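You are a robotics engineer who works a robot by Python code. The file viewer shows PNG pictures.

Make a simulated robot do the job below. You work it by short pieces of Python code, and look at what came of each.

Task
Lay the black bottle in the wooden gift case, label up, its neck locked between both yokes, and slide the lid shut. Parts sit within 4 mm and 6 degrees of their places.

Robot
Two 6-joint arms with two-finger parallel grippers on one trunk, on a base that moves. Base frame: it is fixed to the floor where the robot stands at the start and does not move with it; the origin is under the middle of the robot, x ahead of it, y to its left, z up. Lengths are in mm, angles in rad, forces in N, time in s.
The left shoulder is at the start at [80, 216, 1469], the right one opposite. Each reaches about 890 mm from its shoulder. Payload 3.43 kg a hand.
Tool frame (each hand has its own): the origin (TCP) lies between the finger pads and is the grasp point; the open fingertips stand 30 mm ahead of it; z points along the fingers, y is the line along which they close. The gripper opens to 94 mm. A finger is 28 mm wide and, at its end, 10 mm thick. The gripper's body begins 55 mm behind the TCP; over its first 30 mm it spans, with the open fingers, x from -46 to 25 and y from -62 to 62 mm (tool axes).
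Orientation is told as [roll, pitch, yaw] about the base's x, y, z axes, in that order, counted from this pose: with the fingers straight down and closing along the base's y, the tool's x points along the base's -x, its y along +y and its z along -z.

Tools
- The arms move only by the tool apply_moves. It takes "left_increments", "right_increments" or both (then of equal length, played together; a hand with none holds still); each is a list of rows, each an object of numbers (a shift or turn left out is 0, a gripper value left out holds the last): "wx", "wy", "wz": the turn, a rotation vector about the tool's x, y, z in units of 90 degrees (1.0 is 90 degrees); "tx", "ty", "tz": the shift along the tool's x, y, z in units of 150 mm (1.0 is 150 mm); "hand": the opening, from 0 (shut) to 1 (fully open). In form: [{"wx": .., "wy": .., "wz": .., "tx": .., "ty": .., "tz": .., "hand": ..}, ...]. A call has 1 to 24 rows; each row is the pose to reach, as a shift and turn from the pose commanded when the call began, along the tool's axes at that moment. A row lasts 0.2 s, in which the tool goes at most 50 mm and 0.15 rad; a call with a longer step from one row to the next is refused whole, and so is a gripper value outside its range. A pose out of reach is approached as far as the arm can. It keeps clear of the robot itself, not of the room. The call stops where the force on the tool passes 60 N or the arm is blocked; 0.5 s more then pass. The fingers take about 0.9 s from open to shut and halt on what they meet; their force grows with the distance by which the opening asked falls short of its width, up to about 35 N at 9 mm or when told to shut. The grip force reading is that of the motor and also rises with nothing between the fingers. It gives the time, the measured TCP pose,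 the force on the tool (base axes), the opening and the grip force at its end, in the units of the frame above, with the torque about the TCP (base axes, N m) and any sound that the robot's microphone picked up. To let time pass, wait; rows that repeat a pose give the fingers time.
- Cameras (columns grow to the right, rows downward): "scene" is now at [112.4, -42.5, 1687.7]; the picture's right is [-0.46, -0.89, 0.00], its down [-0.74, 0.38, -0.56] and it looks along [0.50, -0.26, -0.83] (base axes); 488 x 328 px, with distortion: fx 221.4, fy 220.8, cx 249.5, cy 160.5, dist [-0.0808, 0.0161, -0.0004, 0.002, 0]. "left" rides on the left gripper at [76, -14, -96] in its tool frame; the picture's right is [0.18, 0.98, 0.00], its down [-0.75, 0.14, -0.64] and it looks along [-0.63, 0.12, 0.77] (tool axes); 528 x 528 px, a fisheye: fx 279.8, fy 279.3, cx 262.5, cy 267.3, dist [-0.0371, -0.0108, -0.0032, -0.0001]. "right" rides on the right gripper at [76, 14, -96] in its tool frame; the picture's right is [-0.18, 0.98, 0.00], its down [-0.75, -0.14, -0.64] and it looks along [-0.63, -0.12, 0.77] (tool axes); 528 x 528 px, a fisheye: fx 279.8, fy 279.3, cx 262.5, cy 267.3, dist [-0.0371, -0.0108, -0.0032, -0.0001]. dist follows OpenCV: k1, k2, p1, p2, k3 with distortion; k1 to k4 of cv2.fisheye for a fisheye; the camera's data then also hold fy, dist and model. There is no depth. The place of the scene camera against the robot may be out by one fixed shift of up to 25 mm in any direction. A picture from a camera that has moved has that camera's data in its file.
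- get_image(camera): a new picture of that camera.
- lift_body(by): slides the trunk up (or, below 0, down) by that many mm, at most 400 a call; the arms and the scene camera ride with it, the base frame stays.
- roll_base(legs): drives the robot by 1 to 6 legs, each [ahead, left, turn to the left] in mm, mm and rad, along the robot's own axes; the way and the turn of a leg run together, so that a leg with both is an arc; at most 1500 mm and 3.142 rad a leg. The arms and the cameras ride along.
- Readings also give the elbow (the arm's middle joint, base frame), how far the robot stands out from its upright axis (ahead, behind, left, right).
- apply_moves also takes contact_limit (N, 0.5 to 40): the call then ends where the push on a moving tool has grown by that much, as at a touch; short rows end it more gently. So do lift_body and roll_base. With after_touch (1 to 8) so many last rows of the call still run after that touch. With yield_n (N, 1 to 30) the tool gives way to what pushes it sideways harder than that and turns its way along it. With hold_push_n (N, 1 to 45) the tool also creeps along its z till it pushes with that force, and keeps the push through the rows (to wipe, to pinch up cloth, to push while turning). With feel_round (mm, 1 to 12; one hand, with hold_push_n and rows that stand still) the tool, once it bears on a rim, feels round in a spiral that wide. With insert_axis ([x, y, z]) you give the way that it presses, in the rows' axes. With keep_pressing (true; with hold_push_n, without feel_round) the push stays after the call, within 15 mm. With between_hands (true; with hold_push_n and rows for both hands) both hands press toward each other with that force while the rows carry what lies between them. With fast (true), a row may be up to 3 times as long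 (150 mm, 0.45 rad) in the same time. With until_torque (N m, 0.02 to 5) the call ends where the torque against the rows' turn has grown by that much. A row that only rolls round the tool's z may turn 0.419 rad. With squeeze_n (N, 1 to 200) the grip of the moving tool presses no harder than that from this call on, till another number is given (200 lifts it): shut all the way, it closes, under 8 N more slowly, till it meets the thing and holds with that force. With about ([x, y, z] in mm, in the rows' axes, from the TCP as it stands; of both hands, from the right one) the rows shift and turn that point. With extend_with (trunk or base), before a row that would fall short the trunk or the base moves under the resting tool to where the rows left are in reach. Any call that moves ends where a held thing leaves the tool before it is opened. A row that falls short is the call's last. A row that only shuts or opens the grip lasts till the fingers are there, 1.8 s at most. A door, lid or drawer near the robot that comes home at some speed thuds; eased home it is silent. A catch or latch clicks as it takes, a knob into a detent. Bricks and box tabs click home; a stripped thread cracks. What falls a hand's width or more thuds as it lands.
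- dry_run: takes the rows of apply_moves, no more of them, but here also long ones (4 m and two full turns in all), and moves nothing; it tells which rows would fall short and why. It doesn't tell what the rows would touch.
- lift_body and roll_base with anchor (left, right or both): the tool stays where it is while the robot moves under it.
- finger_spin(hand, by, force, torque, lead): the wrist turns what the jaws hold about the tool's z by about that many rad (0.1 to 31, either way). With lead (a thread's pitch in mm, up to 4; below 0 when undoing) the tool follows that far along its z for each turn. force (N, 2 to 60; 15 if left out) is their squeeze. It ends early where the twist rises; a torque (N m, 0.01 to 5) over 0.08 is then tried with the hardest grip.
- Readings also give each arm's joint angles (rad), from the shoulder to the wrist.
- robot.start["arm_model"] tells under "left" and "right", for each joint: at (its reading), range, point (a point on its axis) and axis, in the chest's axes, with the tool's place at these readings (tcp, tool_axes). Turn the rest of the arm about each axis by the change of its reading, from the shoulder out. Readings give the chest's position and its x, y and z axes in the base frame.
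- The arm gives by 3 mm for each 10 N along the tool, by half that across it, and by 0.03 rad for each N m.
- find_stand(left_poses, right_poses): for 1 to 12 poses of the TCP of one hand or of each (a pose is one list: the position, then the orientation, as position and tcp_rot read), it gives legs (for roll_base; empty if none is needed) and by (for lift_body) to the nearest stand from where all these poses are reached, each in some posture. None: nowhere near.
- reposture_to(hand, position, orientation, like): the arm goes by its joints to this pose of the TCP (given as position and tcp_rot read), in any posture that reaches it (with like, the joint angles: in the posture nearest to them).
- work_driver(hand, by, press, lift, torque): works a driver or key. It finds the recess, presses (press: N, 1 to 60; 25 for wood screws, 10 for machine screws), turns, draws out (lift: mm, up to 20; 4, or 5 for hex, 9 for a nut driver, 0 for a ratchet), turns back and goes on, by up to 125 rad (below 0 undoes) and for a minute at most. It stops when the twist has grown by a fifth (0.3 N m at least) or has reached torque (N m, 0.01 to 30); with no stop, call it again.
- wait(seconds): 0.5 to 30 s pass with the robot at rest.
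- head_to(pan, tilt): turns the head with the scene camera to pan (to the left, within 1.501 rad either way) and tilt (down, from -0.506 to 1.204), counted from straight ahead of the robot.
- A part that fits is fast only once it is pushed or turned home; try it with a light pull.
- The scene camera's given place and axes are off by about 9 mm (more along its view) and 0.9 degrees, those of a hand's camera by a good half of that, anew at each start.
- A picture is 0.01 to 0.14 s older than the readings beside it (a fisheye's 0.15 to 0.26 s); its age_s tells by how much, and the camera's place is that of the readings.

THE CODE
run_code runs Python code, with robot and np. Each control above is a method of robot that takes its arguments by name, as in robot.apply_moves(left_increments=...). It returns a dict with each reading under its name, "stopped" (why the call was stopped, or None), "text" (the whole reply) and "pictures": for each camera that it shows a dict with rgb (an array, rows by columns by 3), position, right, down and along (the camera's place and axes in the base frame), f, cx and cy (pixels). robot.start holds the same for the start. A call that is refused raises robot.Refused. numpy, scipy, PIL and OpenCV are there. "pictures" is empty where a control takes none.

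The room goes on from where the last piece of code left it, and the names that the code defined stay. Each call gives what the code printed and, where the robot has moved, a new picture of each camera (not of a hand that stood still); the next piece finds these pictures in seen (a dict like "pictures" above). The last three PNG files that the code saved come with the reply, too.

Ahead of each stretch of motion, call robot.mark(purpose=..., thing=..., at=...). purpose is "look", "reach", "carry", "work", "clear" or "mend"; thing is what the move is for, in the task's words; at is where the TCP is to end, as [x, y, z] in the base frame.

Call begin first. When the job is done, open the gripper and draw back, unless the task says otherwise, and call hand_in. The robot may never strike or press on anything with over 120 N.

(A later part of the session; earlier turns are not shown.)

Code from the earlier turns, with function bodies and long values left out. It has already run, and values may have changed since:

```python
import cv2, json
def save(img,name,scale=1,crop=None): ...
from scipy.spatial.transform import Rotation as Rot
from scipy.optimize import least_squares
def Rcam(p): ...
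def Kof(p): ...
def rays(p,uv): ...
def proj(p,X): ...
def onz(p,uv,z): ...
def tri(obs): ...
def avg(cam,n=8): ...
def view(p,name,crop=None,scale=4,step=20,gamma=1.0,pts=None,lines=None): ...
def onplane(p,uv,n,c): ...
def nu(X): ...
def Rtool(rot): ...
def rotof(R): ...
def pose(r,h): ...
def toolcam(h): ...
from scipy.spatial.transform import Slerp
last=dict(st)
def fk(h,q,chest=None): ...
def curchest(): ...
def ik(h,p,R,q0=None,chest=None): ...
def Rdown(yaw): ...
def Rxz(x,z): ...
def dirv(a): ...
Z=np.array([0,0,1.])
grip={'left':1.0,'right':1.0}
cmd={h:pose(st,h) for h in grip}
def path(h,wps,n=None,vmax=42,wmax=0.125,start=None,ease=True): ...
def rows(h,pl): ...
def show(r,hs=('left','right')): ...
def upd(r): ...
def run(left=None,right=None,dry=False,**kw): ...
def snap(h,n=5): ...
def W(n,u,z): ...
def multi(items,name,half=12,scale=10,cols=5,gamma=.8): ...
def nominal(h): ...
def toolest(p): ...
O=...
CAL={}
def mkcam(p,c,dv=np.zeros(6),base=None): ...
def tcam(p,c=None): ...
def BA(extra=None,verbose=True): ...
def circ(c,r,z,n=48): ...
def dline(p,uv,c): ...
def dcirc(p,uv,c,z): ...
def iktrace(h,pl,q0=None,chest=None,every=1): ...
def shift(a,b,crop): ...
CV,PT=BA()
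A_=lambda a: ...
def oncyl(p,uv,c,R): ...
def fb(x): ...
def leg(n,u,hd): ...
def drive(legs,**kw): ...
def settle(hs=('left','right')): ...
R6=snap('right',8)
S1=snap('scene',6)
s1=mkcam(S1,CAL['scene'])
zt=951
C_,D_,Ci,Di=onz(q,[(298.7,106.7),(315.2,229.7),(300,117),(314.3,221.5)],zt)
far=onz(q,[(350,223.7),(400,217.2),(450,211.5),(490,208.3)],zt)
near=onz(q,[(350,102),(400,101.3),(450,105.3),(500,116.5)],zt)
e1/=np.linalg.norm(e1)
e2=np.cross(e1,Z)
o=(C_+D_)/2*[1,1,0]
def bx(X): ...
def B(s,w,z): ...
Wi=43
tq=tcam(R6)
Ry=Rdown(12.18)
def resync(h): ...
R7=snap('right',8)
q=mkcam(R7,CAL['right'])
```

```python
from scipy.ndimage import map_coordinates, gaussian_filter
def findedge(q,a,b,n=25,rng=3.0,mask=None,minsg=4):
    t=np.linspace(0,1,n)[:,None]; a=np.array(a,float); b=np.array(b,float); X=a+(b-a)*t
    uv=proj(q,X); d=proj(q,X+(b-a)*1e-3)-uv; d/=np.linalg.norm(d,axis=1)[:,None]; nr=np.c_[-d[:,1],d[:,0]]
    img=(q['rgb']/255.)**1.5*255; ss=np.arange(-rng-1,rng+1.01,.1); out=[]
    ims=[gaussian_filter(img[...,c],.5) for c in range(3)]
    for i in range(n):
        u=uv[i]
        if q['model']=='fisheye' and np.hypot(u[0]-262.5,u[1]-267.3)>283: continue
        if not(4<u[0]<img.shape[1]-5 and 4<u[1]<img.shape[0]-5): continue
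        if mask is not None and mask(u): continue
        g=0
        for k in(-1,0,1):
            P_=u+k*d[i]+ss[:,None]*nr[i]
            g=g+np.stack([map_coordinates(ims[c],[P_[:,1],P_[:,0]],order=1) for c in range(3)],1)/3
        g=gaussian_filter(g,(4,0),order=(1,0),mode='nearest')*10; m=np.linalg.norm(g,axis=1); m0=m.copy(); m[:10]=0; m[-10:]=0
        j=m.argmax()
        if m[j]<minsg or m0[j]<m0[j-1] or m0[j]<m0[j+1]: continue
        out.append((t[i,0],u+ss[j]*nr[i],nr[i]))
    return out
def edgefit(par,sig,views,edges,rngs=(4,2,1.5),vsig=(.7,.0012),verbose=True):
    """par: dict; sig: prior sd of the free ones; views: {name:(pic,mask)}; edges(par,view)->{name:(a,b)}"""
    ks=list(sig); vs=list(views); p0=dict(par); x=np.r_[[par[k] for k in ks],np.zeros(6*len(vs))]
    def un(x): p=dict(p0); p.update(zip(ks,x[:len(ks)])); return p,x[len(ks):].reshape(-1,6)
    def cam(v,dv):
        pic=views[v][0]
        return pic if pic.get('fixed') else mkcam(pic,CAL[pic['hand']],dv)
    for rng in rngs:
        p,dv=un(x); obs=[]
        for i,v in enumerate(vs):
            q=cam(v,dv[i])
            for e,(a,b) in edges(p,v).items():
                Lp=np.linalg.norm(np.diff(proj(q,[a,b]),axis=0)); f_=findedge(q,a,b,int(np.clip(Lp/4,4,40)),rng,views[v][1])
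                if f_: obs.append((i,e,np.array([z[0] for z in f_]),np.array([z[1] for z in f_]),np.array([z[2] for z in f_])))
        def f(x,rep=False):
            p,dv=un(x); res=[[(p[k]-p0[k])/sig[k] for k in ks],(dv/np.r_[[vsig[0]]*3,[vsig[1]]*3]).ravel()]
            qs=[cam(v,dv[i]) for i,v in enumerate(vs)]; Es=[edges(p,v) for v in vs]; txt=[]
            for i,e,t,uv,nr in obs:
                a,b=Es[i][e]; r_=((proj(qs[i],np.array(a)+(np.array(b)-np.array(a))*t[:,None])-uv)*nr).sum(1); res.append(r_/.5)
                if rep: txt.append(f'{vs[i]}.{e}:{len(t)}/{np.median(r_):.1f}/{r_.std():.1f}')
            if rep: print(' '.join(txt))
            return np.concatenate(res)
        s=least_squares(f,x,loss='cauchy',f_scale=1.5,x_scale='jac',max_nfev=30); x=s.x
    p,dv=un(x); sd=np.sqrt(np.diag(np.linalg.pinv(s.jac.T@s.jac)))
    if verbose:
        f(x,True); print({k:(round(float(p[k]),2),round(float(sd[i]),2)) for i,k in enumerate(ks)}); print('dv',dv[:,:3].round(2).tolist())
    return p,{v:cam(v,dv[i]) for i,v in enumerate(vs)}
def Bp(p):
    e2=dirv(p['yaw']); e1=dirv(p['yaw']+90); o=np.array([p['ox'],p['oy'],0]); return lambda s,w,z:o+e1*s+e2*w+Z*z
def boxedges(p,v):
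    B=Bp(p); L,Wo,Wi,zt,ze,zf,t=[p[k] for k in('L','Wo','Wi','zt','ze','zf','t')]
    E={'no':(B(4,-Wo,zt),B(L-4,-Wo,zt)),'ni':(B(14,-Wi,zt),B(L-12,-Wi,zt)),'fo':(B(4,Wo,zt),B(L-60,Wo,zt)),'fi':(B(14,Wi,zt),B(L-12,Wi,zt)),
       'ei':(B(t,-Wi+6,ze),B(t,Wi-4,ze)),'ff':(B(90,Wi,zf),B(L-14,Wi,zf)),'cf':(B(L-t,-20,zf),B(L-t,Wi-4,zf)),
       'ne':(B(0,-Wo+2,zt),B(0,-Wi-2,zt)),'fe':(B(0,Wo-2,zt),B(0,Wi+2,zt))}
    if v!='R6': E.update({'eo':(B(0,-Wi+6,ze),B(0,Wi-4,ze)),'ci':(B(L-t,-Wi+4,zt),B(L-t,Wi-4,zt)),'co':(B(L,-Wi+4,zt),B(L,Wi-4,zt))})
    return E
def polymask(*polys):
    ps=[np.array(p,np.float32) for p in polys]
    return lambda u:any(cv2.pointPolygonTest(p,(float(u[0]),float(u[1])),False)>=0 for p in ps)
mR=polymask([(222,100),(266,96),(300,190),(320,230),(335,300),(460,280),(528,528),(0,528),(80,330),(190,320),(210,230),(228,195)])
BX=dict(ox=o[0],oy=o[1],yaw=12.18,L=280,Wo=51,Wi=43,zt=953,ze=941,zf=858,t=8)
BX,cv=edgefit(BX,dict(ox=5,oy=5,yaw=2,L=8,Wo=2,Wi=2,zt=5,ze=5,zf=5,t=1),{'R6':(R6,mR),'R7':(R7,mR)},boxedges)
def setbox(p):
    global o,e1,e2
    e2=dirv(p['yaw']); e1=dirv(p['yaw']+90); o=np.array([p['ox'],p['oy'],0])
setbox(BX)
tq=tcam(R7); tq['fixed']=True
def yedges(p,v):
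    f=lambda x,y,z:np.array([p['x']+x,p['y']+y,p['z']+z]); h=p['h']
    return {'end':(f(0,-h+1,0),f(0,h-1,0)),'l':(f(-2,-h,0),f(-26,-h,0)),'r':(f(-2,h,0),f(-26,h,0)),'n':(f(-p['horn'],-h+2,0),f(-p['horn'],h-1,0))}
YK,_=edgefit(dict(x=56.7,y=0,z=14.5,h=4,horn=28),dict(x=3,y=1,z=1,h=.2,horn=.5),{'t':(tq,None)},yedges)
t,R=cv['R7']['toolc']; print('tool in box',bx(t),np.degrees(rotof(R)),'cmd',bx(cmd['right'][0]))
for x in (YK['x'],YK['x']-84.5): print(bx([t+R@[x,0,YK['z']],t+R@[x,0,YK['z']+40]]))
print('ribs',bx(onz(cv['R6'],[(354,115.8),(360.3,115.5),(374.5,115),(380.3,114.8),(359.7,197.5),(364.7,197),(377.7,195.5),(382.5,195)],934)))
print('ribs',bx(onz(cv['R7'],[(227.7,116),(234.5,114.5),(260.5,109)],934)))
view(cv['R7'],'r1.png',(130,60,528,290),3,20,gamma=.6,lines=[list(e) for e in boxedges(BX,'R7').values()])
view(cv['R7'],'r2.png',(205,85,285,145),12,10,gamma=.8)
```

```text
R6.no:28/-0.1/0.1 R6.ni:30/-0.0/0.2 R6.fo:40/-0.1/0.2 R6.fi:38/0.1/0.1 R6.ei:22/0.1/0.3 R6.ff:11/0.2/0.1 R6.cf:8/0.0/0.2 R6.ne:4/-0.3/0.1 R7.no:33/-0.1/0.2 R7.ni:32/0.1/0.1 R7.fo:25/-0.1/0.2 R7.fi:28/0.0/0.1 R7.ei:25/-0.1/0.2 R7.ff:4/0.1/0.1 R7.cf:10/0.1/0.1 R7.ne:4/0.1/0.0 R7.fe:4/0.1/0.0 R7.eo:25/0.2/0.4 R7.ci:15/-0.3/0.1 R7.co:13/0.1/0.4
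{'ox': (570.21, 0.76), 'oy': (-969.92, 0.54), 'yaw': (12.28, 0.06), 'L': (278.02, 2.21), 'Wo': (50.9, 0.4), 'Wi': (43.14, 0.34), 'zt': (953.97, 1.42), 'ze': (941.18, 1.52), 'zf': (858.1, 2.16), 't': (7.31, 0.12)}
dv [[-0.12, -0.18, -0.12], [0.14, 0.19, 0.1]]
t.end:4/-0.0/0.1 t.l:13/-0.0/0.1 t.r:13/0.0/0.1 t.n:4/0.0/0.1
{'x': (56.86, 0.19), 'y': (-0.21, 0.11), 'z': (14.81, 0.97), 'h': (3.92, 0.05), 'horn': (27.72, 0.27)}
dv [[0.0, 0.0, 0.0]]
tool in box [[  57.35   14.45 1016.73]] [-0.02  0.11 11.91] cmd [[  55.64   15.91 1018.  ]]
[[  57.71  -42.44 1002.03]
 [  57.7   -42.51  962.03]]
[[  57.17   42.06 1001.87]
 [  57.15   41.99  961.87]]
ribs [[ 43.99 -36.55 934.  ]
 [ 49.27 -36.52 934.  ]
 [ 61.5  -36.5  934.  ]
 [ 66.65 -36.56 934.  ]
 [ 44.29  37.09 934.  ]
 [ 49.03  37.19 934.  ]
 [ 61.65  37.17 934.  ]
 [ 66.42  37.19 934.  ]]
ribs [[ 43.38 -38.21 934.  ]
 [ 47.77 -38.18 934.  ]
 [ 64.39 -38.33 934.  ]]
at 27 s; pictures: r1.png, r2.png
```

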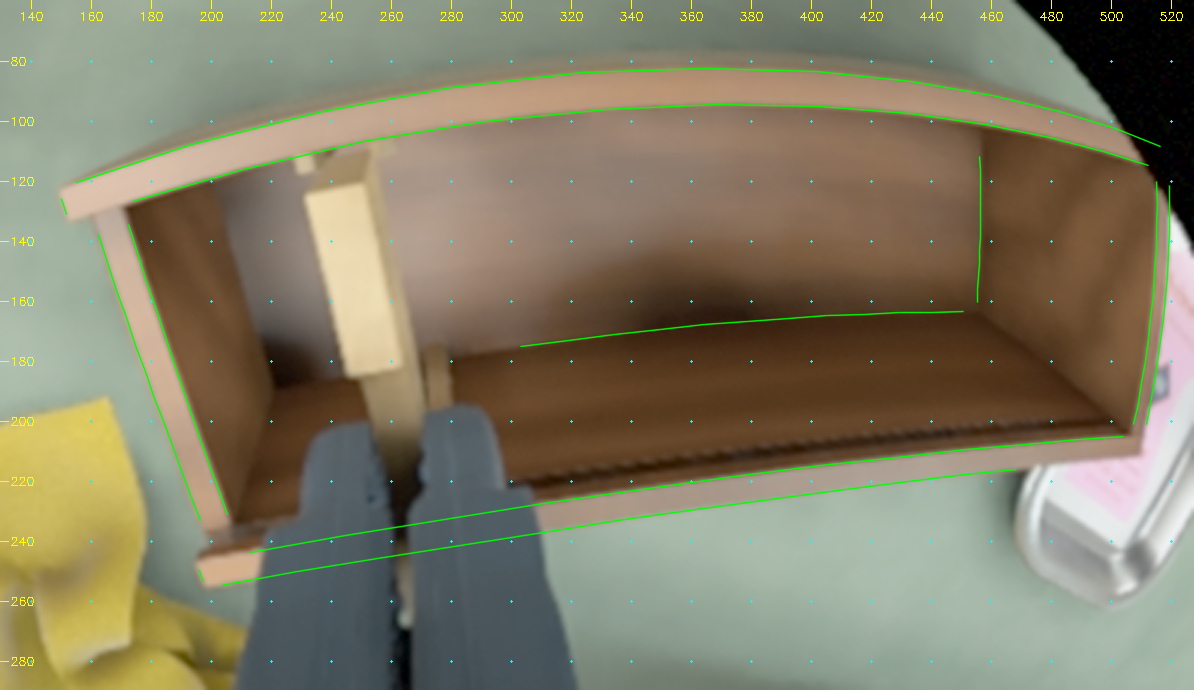

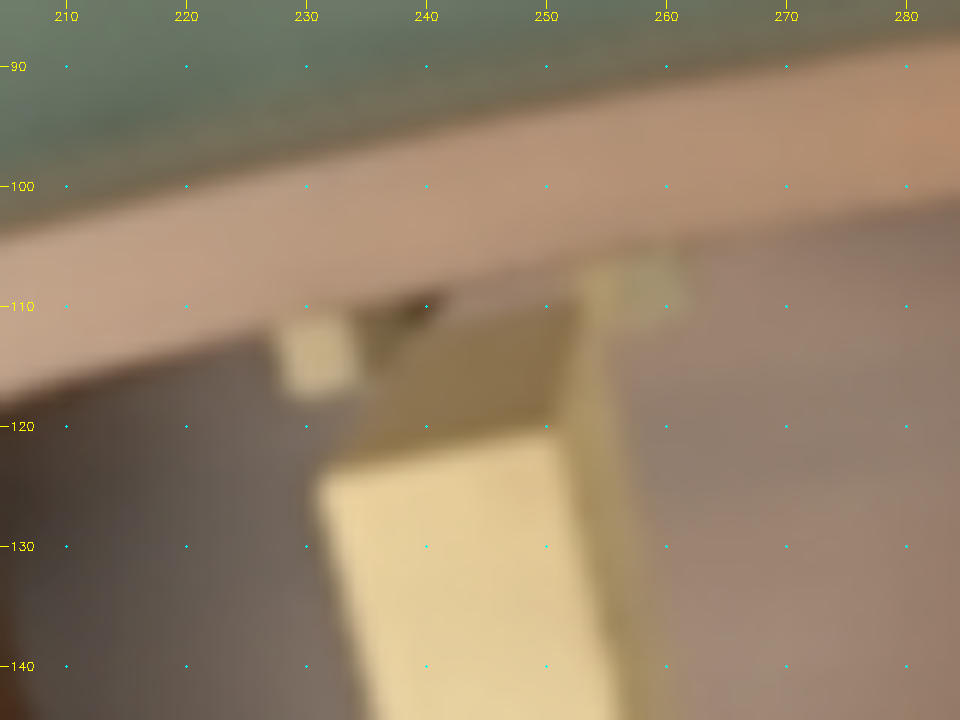

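```python
SL=54.3
Ry=Rdown(12.45)
p1=cmd['right'][0]+e1*(-2.9)+e2*0.2-Z*5.5
r=run(right=path('right',[(p1,Ry)],n=2)+[(p1,Ry,0.0)]*2)
def boxrel(h,mask,edges=boxedges,v='R7',n=5):
    pic=snap(h,n); pic['gap']=last[h+'_finger_gap']
    _,cv=edgefit(BX,dict(ox=.01),{v:(pic,mask)},edges,vsig=(2,.0015),verbose=False)
    t,R=cv[v]['toolc']; print('tool in box',bx(t)[0],np.degrees(rotof(R)),'read',bx(toolest(pic)[0])[0],'cmd',bx(cmd[h][0])[0]); return pic,cv[v]
R8,q=boxrel('right',mR); t,R=q['toolc']
for x in (YK['x'],YK['x']-84.5): print(bx([t+R@[x,YK['y'],YK['z']+40]]))
view(q,'r2.png',(205,85,285,145),12,10,gamma=.8)
```

```text
t 28.4 stopped: None chest [30.3, -732.4, 1468.8]
right [ 573.4 -913.9 1011.2] [ 0.11  0.06 12.49] err [-1.34  1.05 -1.3 ] [0.1  0.08 0.04] F [0.0, -0.2, 0.4] T [-0.01, 0.0, 0.02] gap 7.3 gf 24.1 q [-0.298, 0.471, 0.0, 1.386, 0.0, -1.859, -0.129]
left_mean force : [0.11, -0.1, -5.85]
right_mean force : [-0.19, -0.08, -0.07]
right joints allow a turn about the tool's z of : [3.142, -2.793]
right cam in tool [ 75.65  14.68 -96.3 ]
tool in box [  54.04   15.95 1012.7 ] [-0.03  0.16 12.41] read [  54.32   15.15 1011.32] cmd [  52.74   16.11 1012.5 ]
[[ 53.67 -41.07 958.06]]
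[[ 53.86  43.43 957.82]]
at 28 s; pictures: scene, right, r2.png
```

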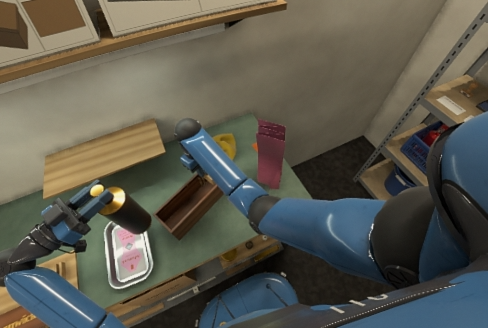

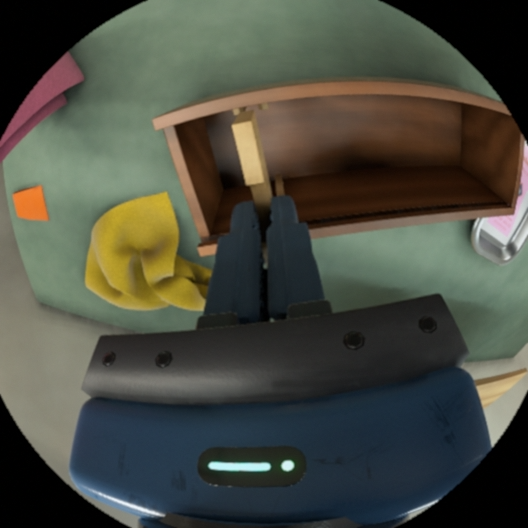

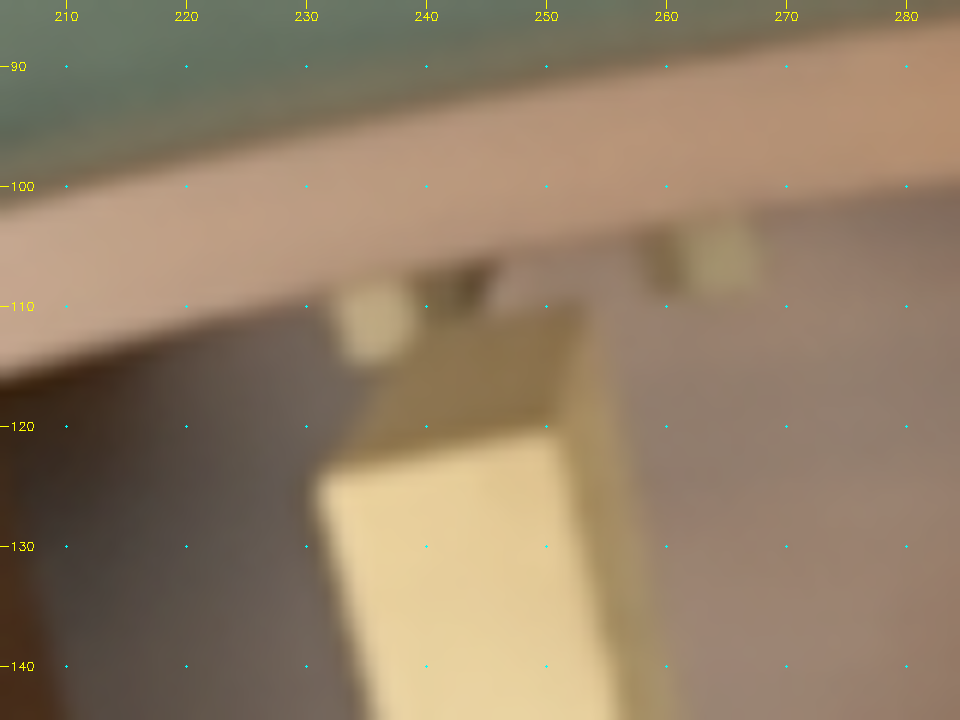

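```python
p2=cmd['right'][0]+e1*0.5-e2*1.2
pl=[(p2-Z*d,Ry,0.0) for d in (0.5,1.5,3,5,8,11,14)]
r=run(right=pl,contact_limit=4)
R9,q=boxrel('right',mR); t,R=q['toolc']
for x in (YK['x'],YK['x']-84.5): print(bx([t+R@[x,YK['y'],YK['z']+40]]))
view(q,'r2.png',(205,85,285,145),12,10,gamma=.8)
```

```text
t 30.1 stopped: None chest [30.3, -732.3, 1468.8]
right [ 575.  -912.6  999. ] [ 0.11  0.17 12.49] err [1.54 2.12 0.5 ] [0.07 0.19 0.04] F [-1.4, -0.8, 0.9] T [-0.03, 0.03, -0.02] gap 7.3 gf 24.2 q [-0.3, 0.464, 0.0, 1.358, 0.0, -1.826, -0.127]
right joints allow a turn about the tool's z of : [3.142, -2.793]
right cam in tool [ 77.43  13.08 -97.04]
tool in box [  55.76   15.17 1000.4 ] [-0.06  0.29 12.4 ] read [ 54.44  16.08 999.47] cmd [ 53.24  14.91 998.5 ]
[[ 55.37 -41.97 945.88]]
[[ 55.54  42.53 945.46]]
at 30 s; pictures: scene, right, r2.png
```

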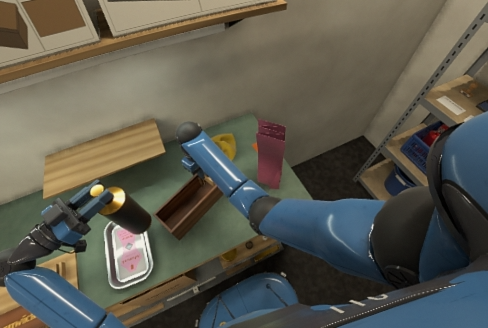

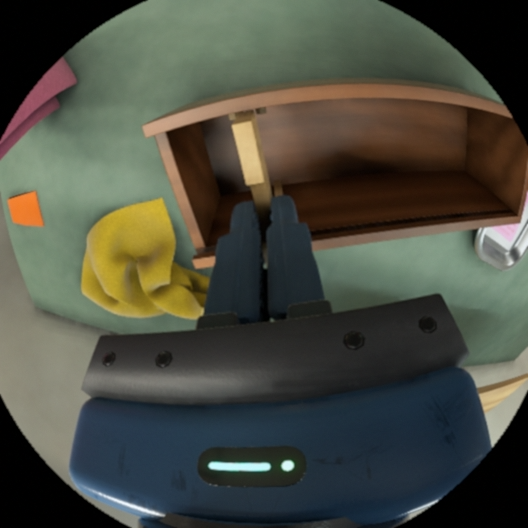

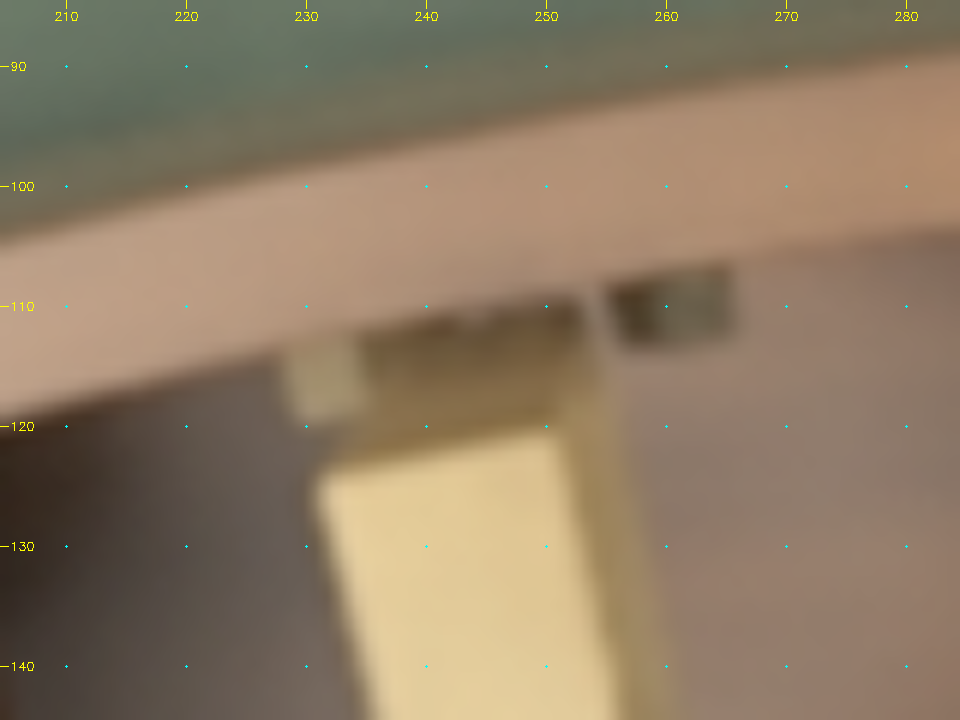

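```python
p3=cmd['right'][0]-e1*1.1-e2*0.2
pl=[(p3-Z*d,Ry,0.0) for d in [2,5,8,11,14]+list(np.arange(18,85,5))+[86,88,90,92]]
r=run(right=pl,contact_limit=4)
R10,q=boxrel('right',mR); t,R=q['toolc']
for x in (YK['x'],YK['x']-84.5): print(bx([t+R@[x,YK['y'],YK['z']+40]]))
view(q,'r2.png',(0,0,528,400),2,40,gamma=.7,lines=[list(e) for e in boxedges(BX,'R7').values()])
```

```text
t 31.9 stopped: stopped in row 7 (right hand): the force on the tool changed by as much as was asked; the commanded pose now lies on the row's line, as far along as the tool got chest [30.3, -732.3, 1468.8]
right [ 573.3 -914.9  986.7] [ 0.23  0.06 12.49] err [0. 0. 0.] [0. 0. 0.] F [0.2, 0.2, -1.1] T [0.04, 0.0, -0.02] gap 7.3 gf 24.2 q [-0.297, 0.457, 0.0, 1.33, 0.0, -1.789, -0.129]
right joints allow a turn about the tool's z of : [3.142, -2.793]
stopped in row 7 (right hand) : the force on the tool changed by as much as was asked; the commanded pose now lies on the row's line, as far along as the tool got
right cam in tool [ 76.48  13.92 -95.77]
tool in box [ 54.17  14.99 986.65] [ 0.03  0.17 12.34] read [ 52.92  14.43 986.56] cmd [ 53.1   14.72 986.7 ]
[[ 53.93 -42.03 932.02]]
[[ 54.02  42.46 931.76]]
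at 32 s; pictures: scene, right, r2.png
```

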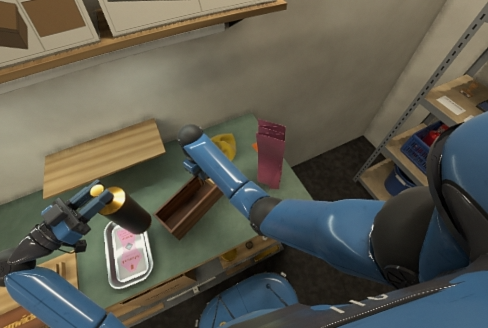

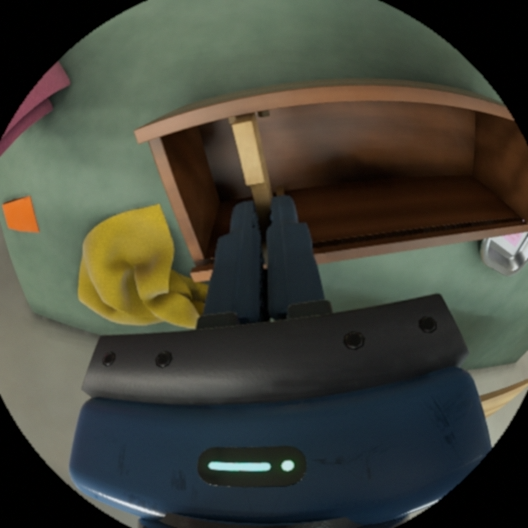

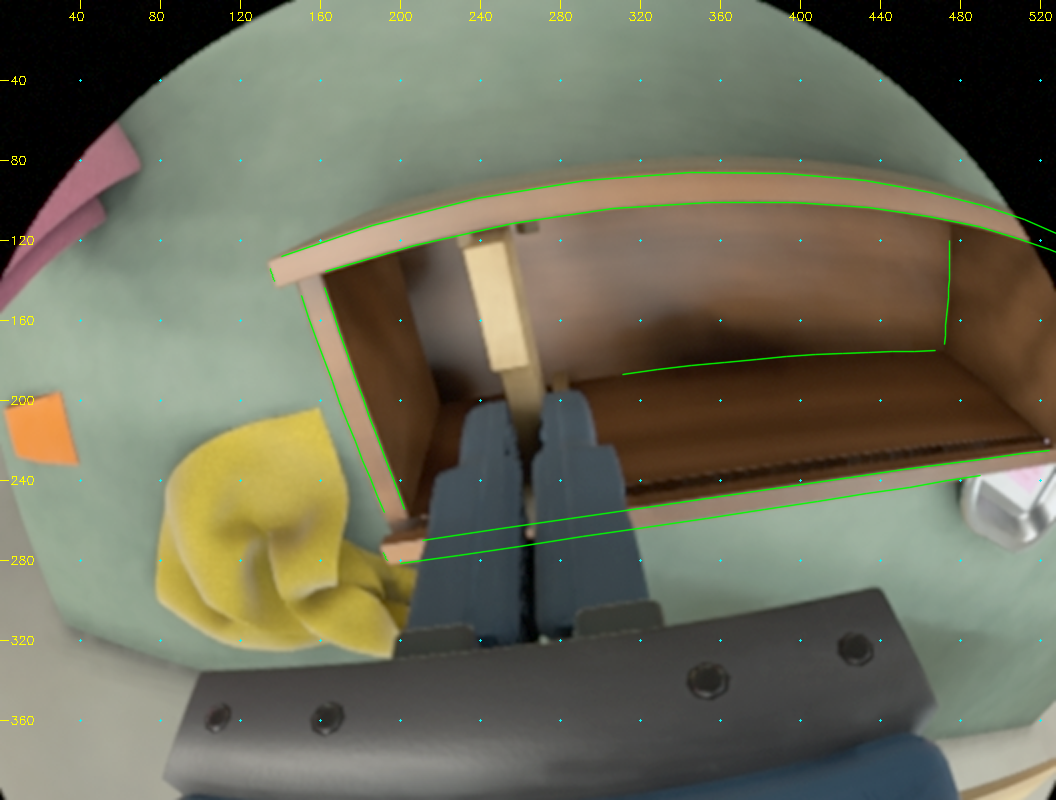

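```python
R10=snap('right',12); R10['gap']=7.3
_,cv10=edgefit(BX,dict(ox=.01),{'R7':(R10,mR)},boxedges,vsig=(2,.0015),verbose=False); q10=cv10['R7']
view(q10,'r1.png',(215,95,285,140),14,5,gamma=.7)
view(cv['R6'],'r2.png',(335,160,395,220),16,5,gamma=.55)
view(cv['R6'],'r3.png',(340,100,395,125),16,5,gamma=.9)
print(r['text'])
```

```text
right cam in tool [ 76.48  13.92 -95.77]
t: 31.9
left_position: [537.3, -634.6, 1220.7]
left_tcp_rot: [1.909, -1.569, 3.033]
left_force: [0.1, -0.7, -6.5]
left_torque: [0.09, 0.07, -0.01]
left_finger_gap: 31.2
left_grip_force: 34.4
left_joint angles: [0.504, 0.045, 0.0, 2.0, 1.602, -1.63, -1.098]
left_elbow: [205.0, -521.3, 1109.7]
right_position: [573.3, -914.9, 986.7]
right_tcp_rot: [0.004, 0.001, 0.218]
right_force: [0.2, 0.2, -1.1]
right_torque: [0.04, 0.0, -0.02]
right_finger_gap: 7.3
right_grip_force: 24.2
right_joint angles: [-0.297, 0.457, 0.0, 1.33, 0.0, -1.789, -0.129]
right_elbow: [253.2, -943.5, 1163.3]
right joints allow a turn about the tool's z of: [3.142, -2.793]
trunk travel left (down, up): [-800.0, 40.0]
robot x, y, heading: [34.4, -732.1, -0.206]
stands out: [618.0, 335.0, 443.0, 346.0]
chest position: [30.3, -732.3, 1468.8]
chest axes: [[0.9784, -0.2067, -0.0007], [0.2067, 0.9784, -0.0003], [0.0008, 0.0002, 1.0]]
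head pan, tilt: [-0.476, 0.976]
stopped in row 7 (right hand): the force on the tool changed by as much as was asked; the commanded pose now lies on the row's line, as far along as the tool got
at 32 s; pictures: r1.png, r2.png, r3.png
```

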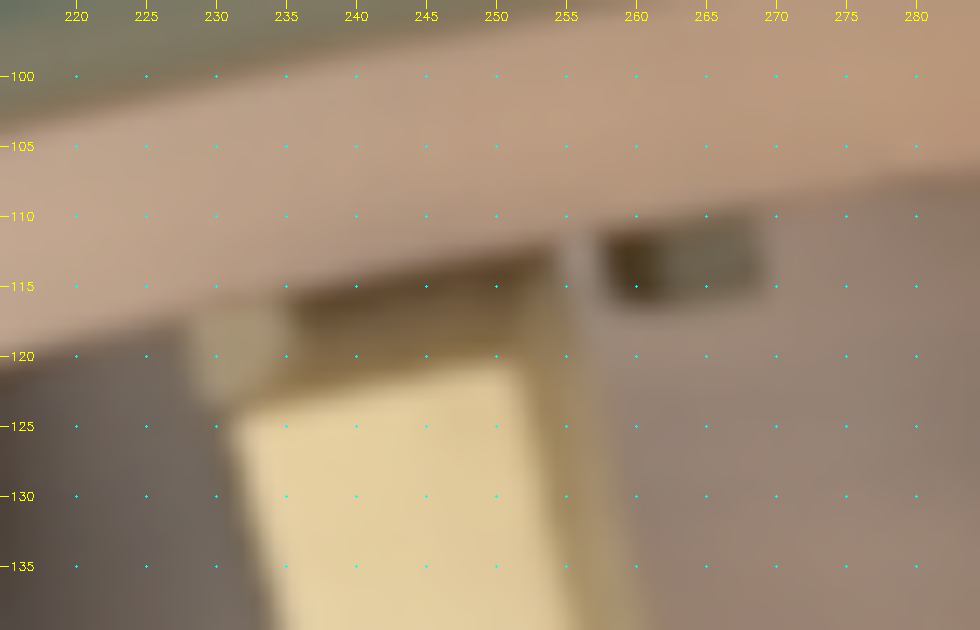

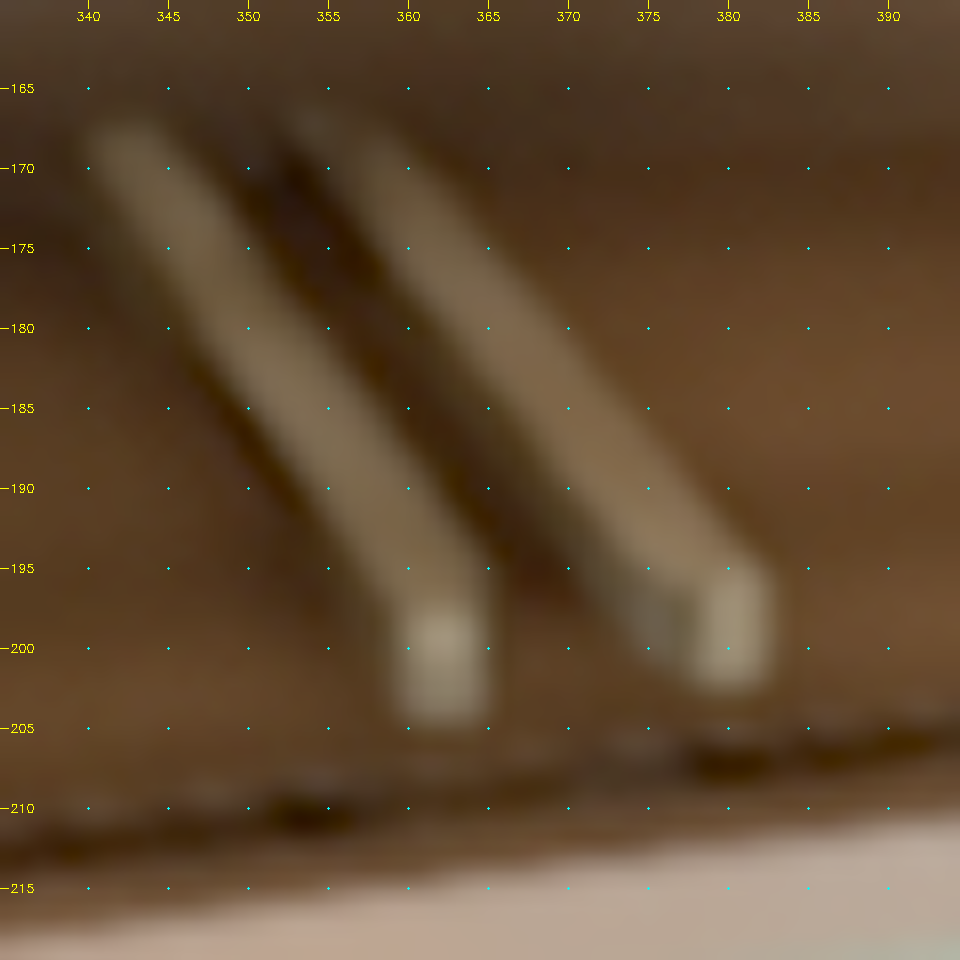

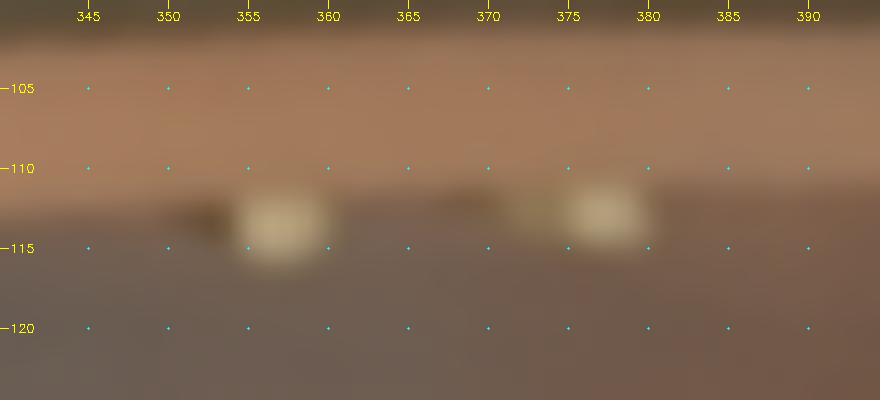

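```python
import re
cmd['right']=(np.r_[p3[:2],986.6],Ry)
def run(left=None,right=None,dry=False,**kw):
    a={}; pls={'left':left,'right':right}; hs=[h for h in pls if pls[h] is not None]
    for h in hs: a[h+'_increments']=rows(h,pls[h])
    if dry:
        r=robot.dry_run(**a); print(r['text']); return r
    r=robot.apply_moves(**a,**kw); upd(r)
    for h in hs:
        pl=pls[h]
        if any(k in kw for k in('yield_n','hold_push_n')): cmd[h]=pose(r,h); grip[h]=pl[-1][2]
        elif r['stopped'] is None: cmd[h]=(np.array(pl[-1][0]),pl[-1][1]); grip[h]=pl[-1][2]
        else:
            m=re.search(r'row (\d+)',r['stopped']); k=int(m.group(1)) if m else len(pl)
            seq=[cmd[h]+(grip[h],)]+list(pl[:k]); pm=pose(r,h)[0]; best=None
            for A1,A2 in zip(seq[:-1],seq[1:]):
                d=np.array(A2[0])-A1[0]; f=np.clip((pm-A1[0])@d/max(d@d,1e-9),0,1); pp=A1[0]+f*d; e=np.linalg.norm(pp-pm)
                if best is None or e<=best[0]: best=(e,pp,Slerp([0,1],Rot.from_matrix([A1[1],A2[1]]))(f).as_matrix(),A2[2])
            cmd[h]=(best[1],best[2]); grip[h]=best[3]
    show(r,hs); return r
p4=cmd['right'][0]+e1*1.4
pl=[(p4-Z*d,Ry,0.0) for d in [0,1,3,6,10]+list(np.arange(15,71,5))+[73,75,77,79]]
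r=run(right=pl,contact_limit=6)
R11,q=boxrel('right',mR); t,R=q['toolc']
for x in (YK['x'],YK['x']-84.5): print(bx([t+R@[x,YK['y'],YK['z']+40]]))
view(q,'r2.png',(0,0,528,400),2,40,gamma=.7,lines=[list(e) for e in boxedges(BX,'R7').values()])
```

```text
t 36.8 stopped: stopped in row 21 (right hand): the force on the tool changed by as much as was asked; the commanded pose now lies on the row's line, as far along as the tool got chest [30.7, -733.0, 1468.8]
right [ 574.9 -912.9  912.5] [ 0.11  0.06 12.49] err [1.7  1.57 0.  ] [0.1  0.08 0.04] F [-0.4, 0.5, 1.8] T [-0.02, -0.03, 0.01] gap 7.3 gf 24.3 q [-0.298, 0.468, 0.0, 1.082, 0.0, -1.55, -0.127]
right joints allow a turn about the tool's z of : [3.142, -2.793]
stopped in row 21 (right hand) : the force on the tool changed by as much as was asked; the commanded pose now lies on the row's line, as far along as the tool got
right cam in tool [ 76.72  14.5  -96.59]
tool in box [ 55.5   15.04 912.5 ] [-0.04  0.24 12.16] read [ 54.89  16.28 912.76] cmd [ 53.54  14.71 912.5 ]
[[ 55.36 -42.05 857.93]]
[[ 55.19  42.45 857.58]]
at 37 s; pictures: scene, right, r2.png
```

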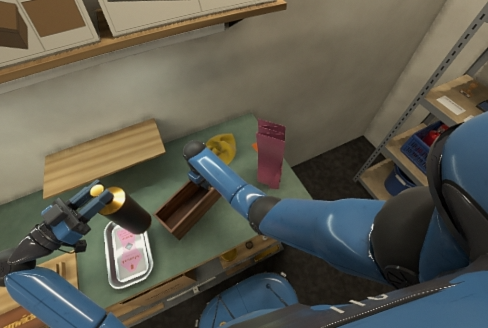

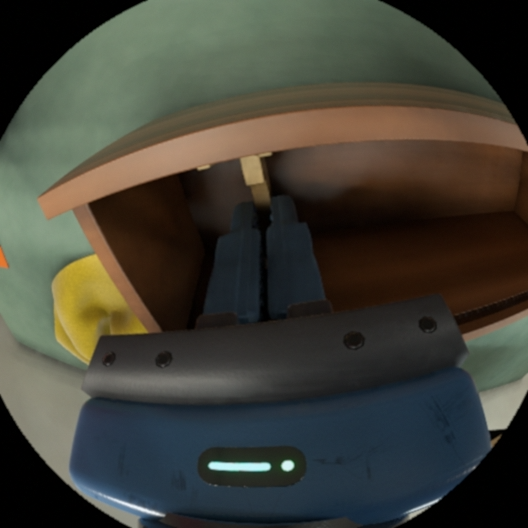

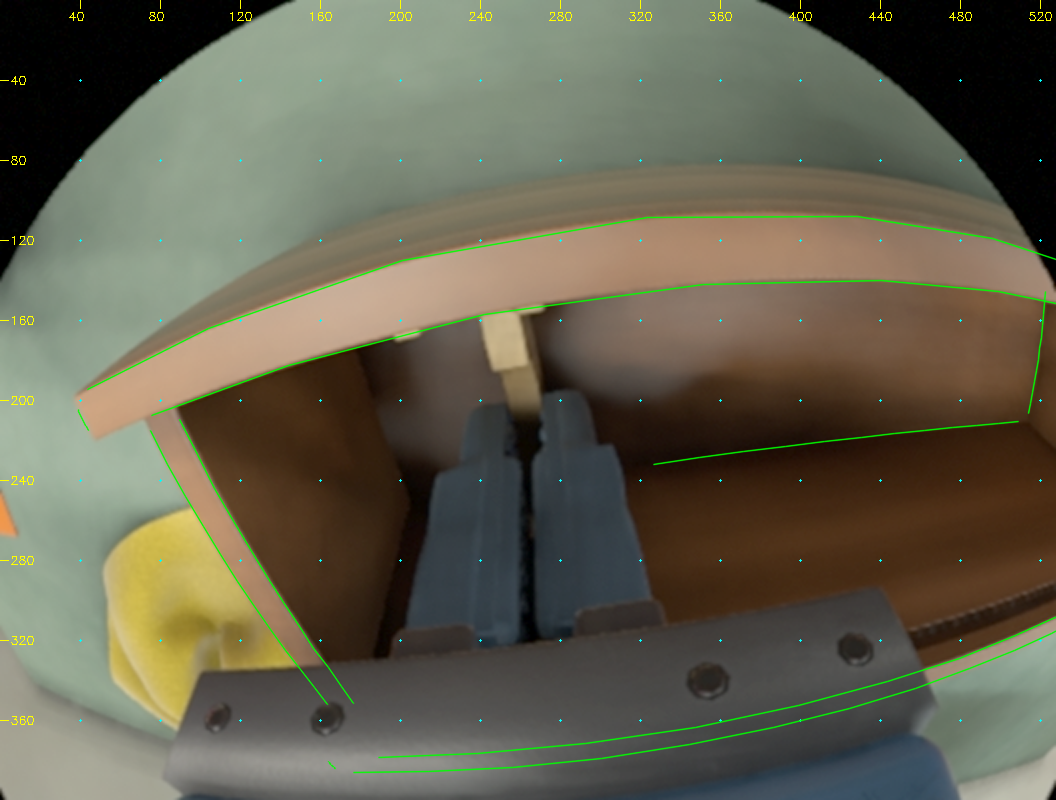

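```python
slotcmd=(cmd['right'][0].copy(),cmd['right'][1].copy())
def be2(p,v):
    E=boxedges(p,v)
    if v=='R11':
        for k in('ci','co','fe'): E.pop(k)
    return E
BX,cv=edgefit(BX,dict(ox=5,oy=5,yaw=2,L=8,Wo=2,Wi=2,zt=5,ze=5,zf=5,t=1),{'R6':(R6,mR),'R7':(R7,mR),'R8':(R8,mR),'R10':(R10,mR),'R11':(R11,mR)},be2,rngs=(3,1.5))
setbox(BX)
for v in cv: print(v,bx(cv[v]['toolc'][0]))
def Rtilt(hd,tilt):
    h=dirv(hd); t=np.radians(tilt); return Rxz(-h*np.cos(t)-Z*np.sin(t),h*np.sin(t)-Z*np.cos(t))
p0=cmd['right'][0]; g=20/94
grip['right']=g
plR=[(p0,Ry,g)]+path('right',[(p0+Z*85,Ry,20),(W(680,-815,1060),Rtilt(20,8),50),(W(570,-880,1090),Rtilt(38,30),80)])
iktrace('right',plR,every=2); run(right=plR,dry=True)
```

```text
R6.no:28/-0.1/0.1 R6.ni:30/-0.0/0.2 R6.fo:40/-0.1/0.2 R6.fi:38/0.1/0.1 R6.ei:22/0.1/0.3 R6.ff:11/0.2/0.1 R6.cf:8/0.0/0.2 R6.ne:4/-0.2/0.1 R7.no:33/-0.1/0.2 R7.ni:32/0.0/0.1 R7.fo:25/-0.1/0.2 R7.fi:28/0.1/0.1 R7.ei:25/-0.1/0.2 R7.ff:4/0.2/0.1 R7.cf:10/0.1/0.2 R7.ne:4/0.0/0.0 R7.fe:4/0.3/0.1 R7.eo:25/0.3/0.4 R7.ci:15/-0.3/0.1 R7.co:13/0.1/0.4 R8.no:32/-0.1/0.1 R8.ni:31/0.1/0.1 R8.fo:25/-0.1/0.2 R8.fi:29/0.1/0.1 R8.ei:26/-0.0/0.2 R8.ff:2/0.2/0.1 R8.cf:9/0.1/0.2 R8.ne:4/0.0/0.0 R8.fe:4/0.3/0.1 R8.eo:26/0.4/0.4 R8.ci:13/-0.2/0.1 R8.co:10/0.1/0.2 R10.no:28/-0.1/0.2 R10.ni:27/0.1/0.2 R10.fo:25/0.0/0.1 R10.fi:28/0.1/0.1 R10.ei:29/-0.0/0.2 R10.cf:9/0.1/0.2 R10.ne:4/0.1/0.1 R10.fe:4/0.3/0.0 R10.eo:29/-0.2/0.5 R11.no:7/0.0/0.5 R11.fo:8/-0.4/0.1 R11.fi:7/0.1/0.0 R11.ei:29/0.0/0.2 R11.ff:6/-0.2/0.1 R11.cf:8/-0.3/0.3 R11.ne:4/0.3/0.1 R11.eo:29/-0.1/0.2
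{'ox': (569.58, 0.54), 'oy': (-969.87, 0.42), 'yaw': (12.28, 0.04), 'L': (276.54, 1.62), 'Wo': (50.65, 0.29), 'Wi': (42.94, 0.25), 'zt': (954.66, 0.88), 'ze': (942.24, 0.94), 'zf': (859.29, 1.4), 't': (7.32, 0.06)}
dv [[-0.44, 0.1, -0.32], [-0.13, -0.06, 0.04], [0.55, -0.41, 1.28], [0.02, 0.97, 0.07], [0.06, -0.22, -0.46]]
R6 [[ -32.17   -1.93 1049.7 ]]
R7 [[  57.     14.74 1016.67]]
R8 [[  53.63   16.21 1012.6 ]]
R10 [[ 53.7   15.26 986.63]]
R11 [[ 54.48  16.91 912.3 ]]
0 [ 573. -914.  912.] [-0.3   0.46  1.09  0.   -1.55 -0.13] 0.0 elbow [ 258. -943. 1161.]
2 [ 573. -914.  959.] [-0.3   0.45  1.25  0.   -1.7  -0.13] 0.0 elbow [ 255. -943. 1159.]
4 [ 559. -919. 1023.] [-0.29  0.41  1.53  0.01 -1.89 -0.18] 0.0 elbow [ 240. -946. 1151.]
6 [ 489. -941. 1062.] [-0.23  0.2   1.95  0.06 -2.   -0.32] 0.0 elbow [ 173. -958. 1122.]
8 [ 433. -959. 1082.] [-0.1   0.01  2.23  0.22 -1.96 -0.5 ] 0.0 elbow [ 105. -965. 1107.]
10 [ 384. -976. 1090.] [ 0.09 -0.16  2.39  0.42 -1.9  -0.73] 0.0 elbow [  45. -955. 1105.]
11 [ 375. -979. 1090.] [ 0.13 -0.19  2.41  0.46 -1.88 -0.79] 0.0 elbow [  34. -950. 1106.]
every row is in reach
at 37 s; pictures: scene
```

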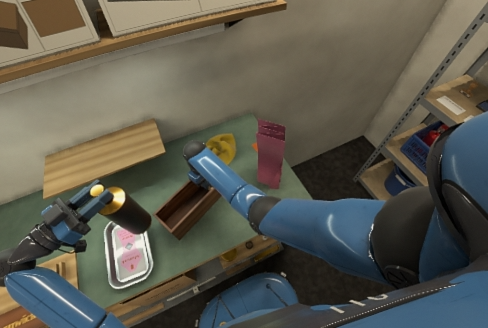

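```python
BX['zf']=858.0
BX,cv=edgefit(BX,dict(ox=5,oy=5,yaw=2,L=8,Wo=2,Wi=2,zt=5,ze=5,zf=.3,t=1),{'R6':(R6,mR),'R7':(R7,mR),'R8':(R8,mR),'R10':(R10,mR)},be2,rngs=(3,1.5),verbose=False); setbox(BX); print(BX)
robot.mark(purpose='clear',thing='lower yoke',at=plR[-1][0].tolist())
r=run(right=plR)
R12=snap('right',6); R12['gap']=last['right_finger_gap']
def boxlines(p=None):
    p=p or BX; B=Bp(p); L,Wo,Wi,zt,ze,zf,t=[p[k] for k in('L','Wo','Wi','zt','ze','zf','t')]
    return [[B(0,-Wi,zt),B(0,-Wo,zt),B(L/2,-Wo,zt),B(L,-Wo,zt),B(L,Wo,zt),B(L/2,Wo,zt),B(0,Wo,zt),B(0,Wi,zt),B(L/2,Wi,zt),B(L-t,Wi,zt),B(L-t,-Wi,zt),B(L/2,-Wi,zt),B(0,-Wi,zt)]]
view(mkcam(R12,CAL['right']),'r2.png',(0,0,528,400),2,40,gamma=.7,lines=boxlines())
```

```text
{'ox': np.float64(569.9068371118011), 'oy': np.float64(-970.0014894131873), 'yaw': np.float64(12.269806263106108), 'L': np.float64(278.03035517536813), 'Wo': np.float64(50.87859089449525), 'Wi': np.float64(43.148560959128204), 'zt': np.float64(953.7816596200738), 'ze': np.float64(940.9857745225967), 'zf': np.float64(858.0230050324856), 't': np.float64(7.289349133196589)}
t 40.4 stopped: None chest [31.2, -733.1, 1468.9]
right [ 374.5 -979.5 1089. ] [  0.   -29.85  38.27] err [-0.08 -0.22 -1.  ] [-0.09  0.12  0.27] F [-0.8, -0.6, 0.0] T [0.0, 0.01, 0.02] gap 80.7 gf 0.1 q [0.138, -0.188, 0.0, 2.403, 0.461, -1.883, -0.798]
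right joints allow a turn about the tool's z of : [3.665, -2.094]
right cam in tool [ 78.07  14.99 -96.11]
at 40 s; pictures: scene, right, r2.png
```

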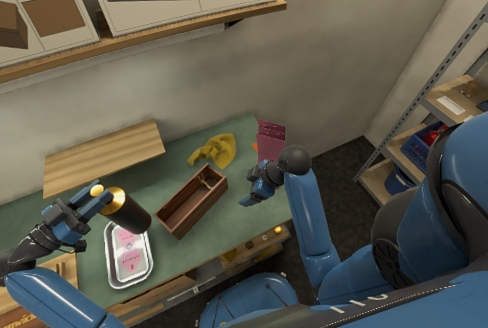

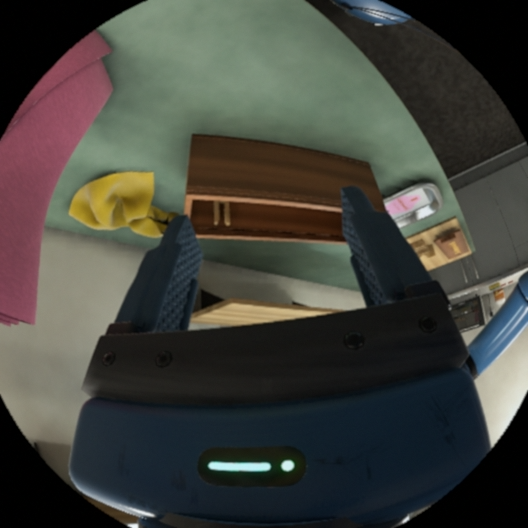

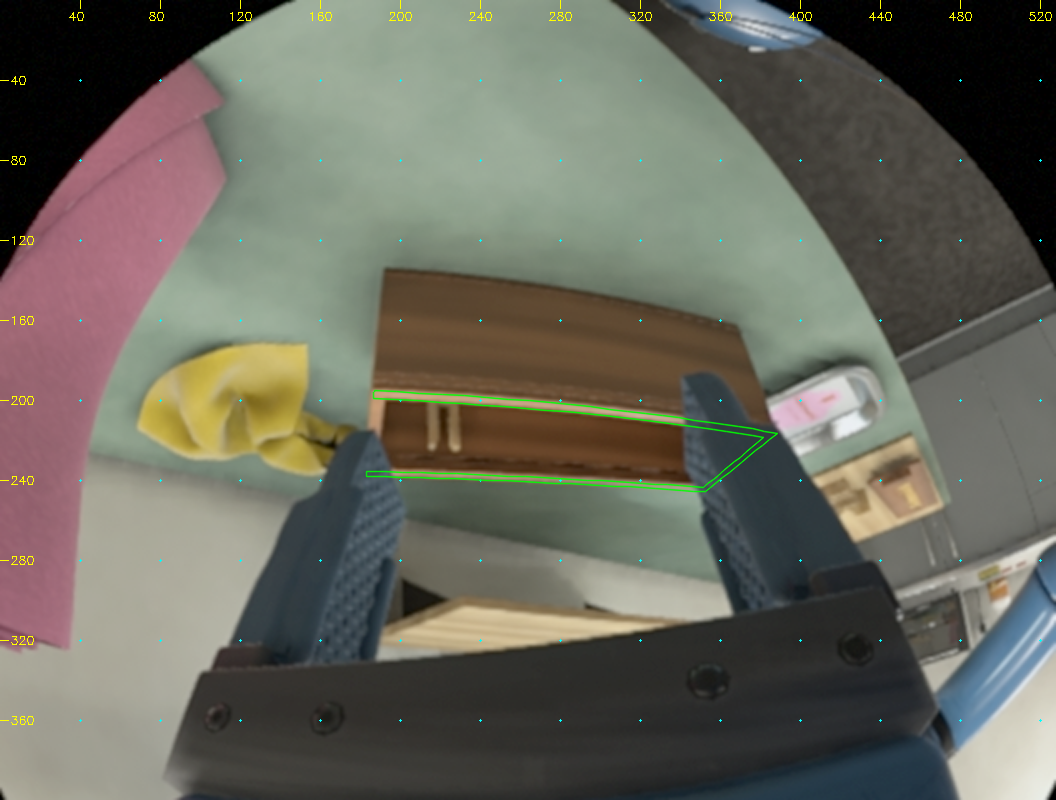

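```python
BR=39.2; BL=243.5; GX=11.0; GZ=10.5
def bpose(th,se,ze,w=0):
    t=np.radians(th); a=np.cos(t)*e1-np.sin(t)*Z; ln=np.sin(t)*e1+np.cos(t)*Z
    return B(se,w,ze)+BR*ln-a*(BL-GX)+ln*GZ, Rxz(a,-ln)
def bstate(t,R,slip=0):
    Rs=R@Rot.from_euler('y',-slip,degrees=True).as_matrix(); c=t+R@[0,0,GZ]; a=Rs[:,0]; ln=-Rs[:,2]; base=c+a*(BL-GX)
    print('tilt %.1f'%np.degrees(np.arcsin(-a[2])),'low edge',bx(base-BR*ln)[0],'top edge',bx(base+BR*ln)[0],'cap top',bx(c-a*GX)[0],'roll %.1f'%np.degrees(np.arcsin(ln@e2)))
seof=lambda th,m=0:263.5-m-2*BR*np.sin(np.radians(th))
cmd['left']=(cmd['left'][0]+[-0.8,-3.1,0],cmd['left'][1])
bstate(*pose(last,'left'))
plL=path('left',[bpose(78,235,990),bpose(65,seof(65,6),978)],vmax=28,wmax=.07)
q=iktrace('left',plL,every=3)
ch=curchest(); ch=(ch[0]-Z*70,ch[1])
iktrace('left',[bpose(65,seof(65,6),908)+(0,)]+[bpose(t,seof(t),862)+(0,) for t in (50,40,30,20,10,0)],q,ch)
run(left=plL,dry=True)
```

```text
tilt 90.0 low edge [285.2   40.43 987.71] top edge [363.59  39.37 987.69] cap top [ 324.44   39.71 1231.2 ] roll -0.8
0 [ 537. -645. 1221.] [ 0.48  0.04  2.02  1.58 -1.62 -1.08] 0.0 elbow [ 203. -525. 1108.]
3 [ 521. -714. 1227.] [ 0.28  0.02  2.17  1.36 -1.54 -0.94] 0.0 elbow [ 197. -536. 1107.]
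6 [ 525. -788. 1223.] [ 0.03  0.09  2.18  1.08 -1.49 -0.79] 0.0 elbow [ 221. -551. 1111.]
9 [ 542. -840. 1210.] [-0.12  0.18  2.09  0.89 -1.49 -0.71] 0.0 elbow [ 250. -572. 1119.]
0 [ 542. -840. 1140.] [-0.12  0.18  2.09  0.89 -1.49 -0.71] 0.0 elbow [ 250. -572. 1049.]
1 [ 550. -880. 1072.] [-0.27  0.25  1.92  0.63 -1.53 -0.69] 0.0 elbow [ 265. -596. 1057.]
2 [ 556. -905. 1050.] [-0.36  0.34  1.8   0.47 -1.6  -0.65] 0.0 elbow [ 284. -621. 1069.]
3 [ 560. -923. 1021.] [-0.43  0.42  1.64  0.34 -1.64 -0.62] 0.0 elbow [ 299. -646. 1082.]
4 [ 562. -936.  988.] [-0.49  0.49  1.46  0.21 -1.67 -0.61] 0.0 elbow [ 311. -669. 1097.]
5 [ 564. -941.  951.] [-0.53  0.57  1.23  0.1  -1.66 -0.6 ] 0.0 elbow [ 322. -692. 1115.]
6 [ 563. -940.  912.] [-0.57  0.67  0.95 -0.   -1.62 -0.58] 0.0 elbow [ 335. -716. 1138.]
every row is in reach
at 40 s; pictures: scene
```

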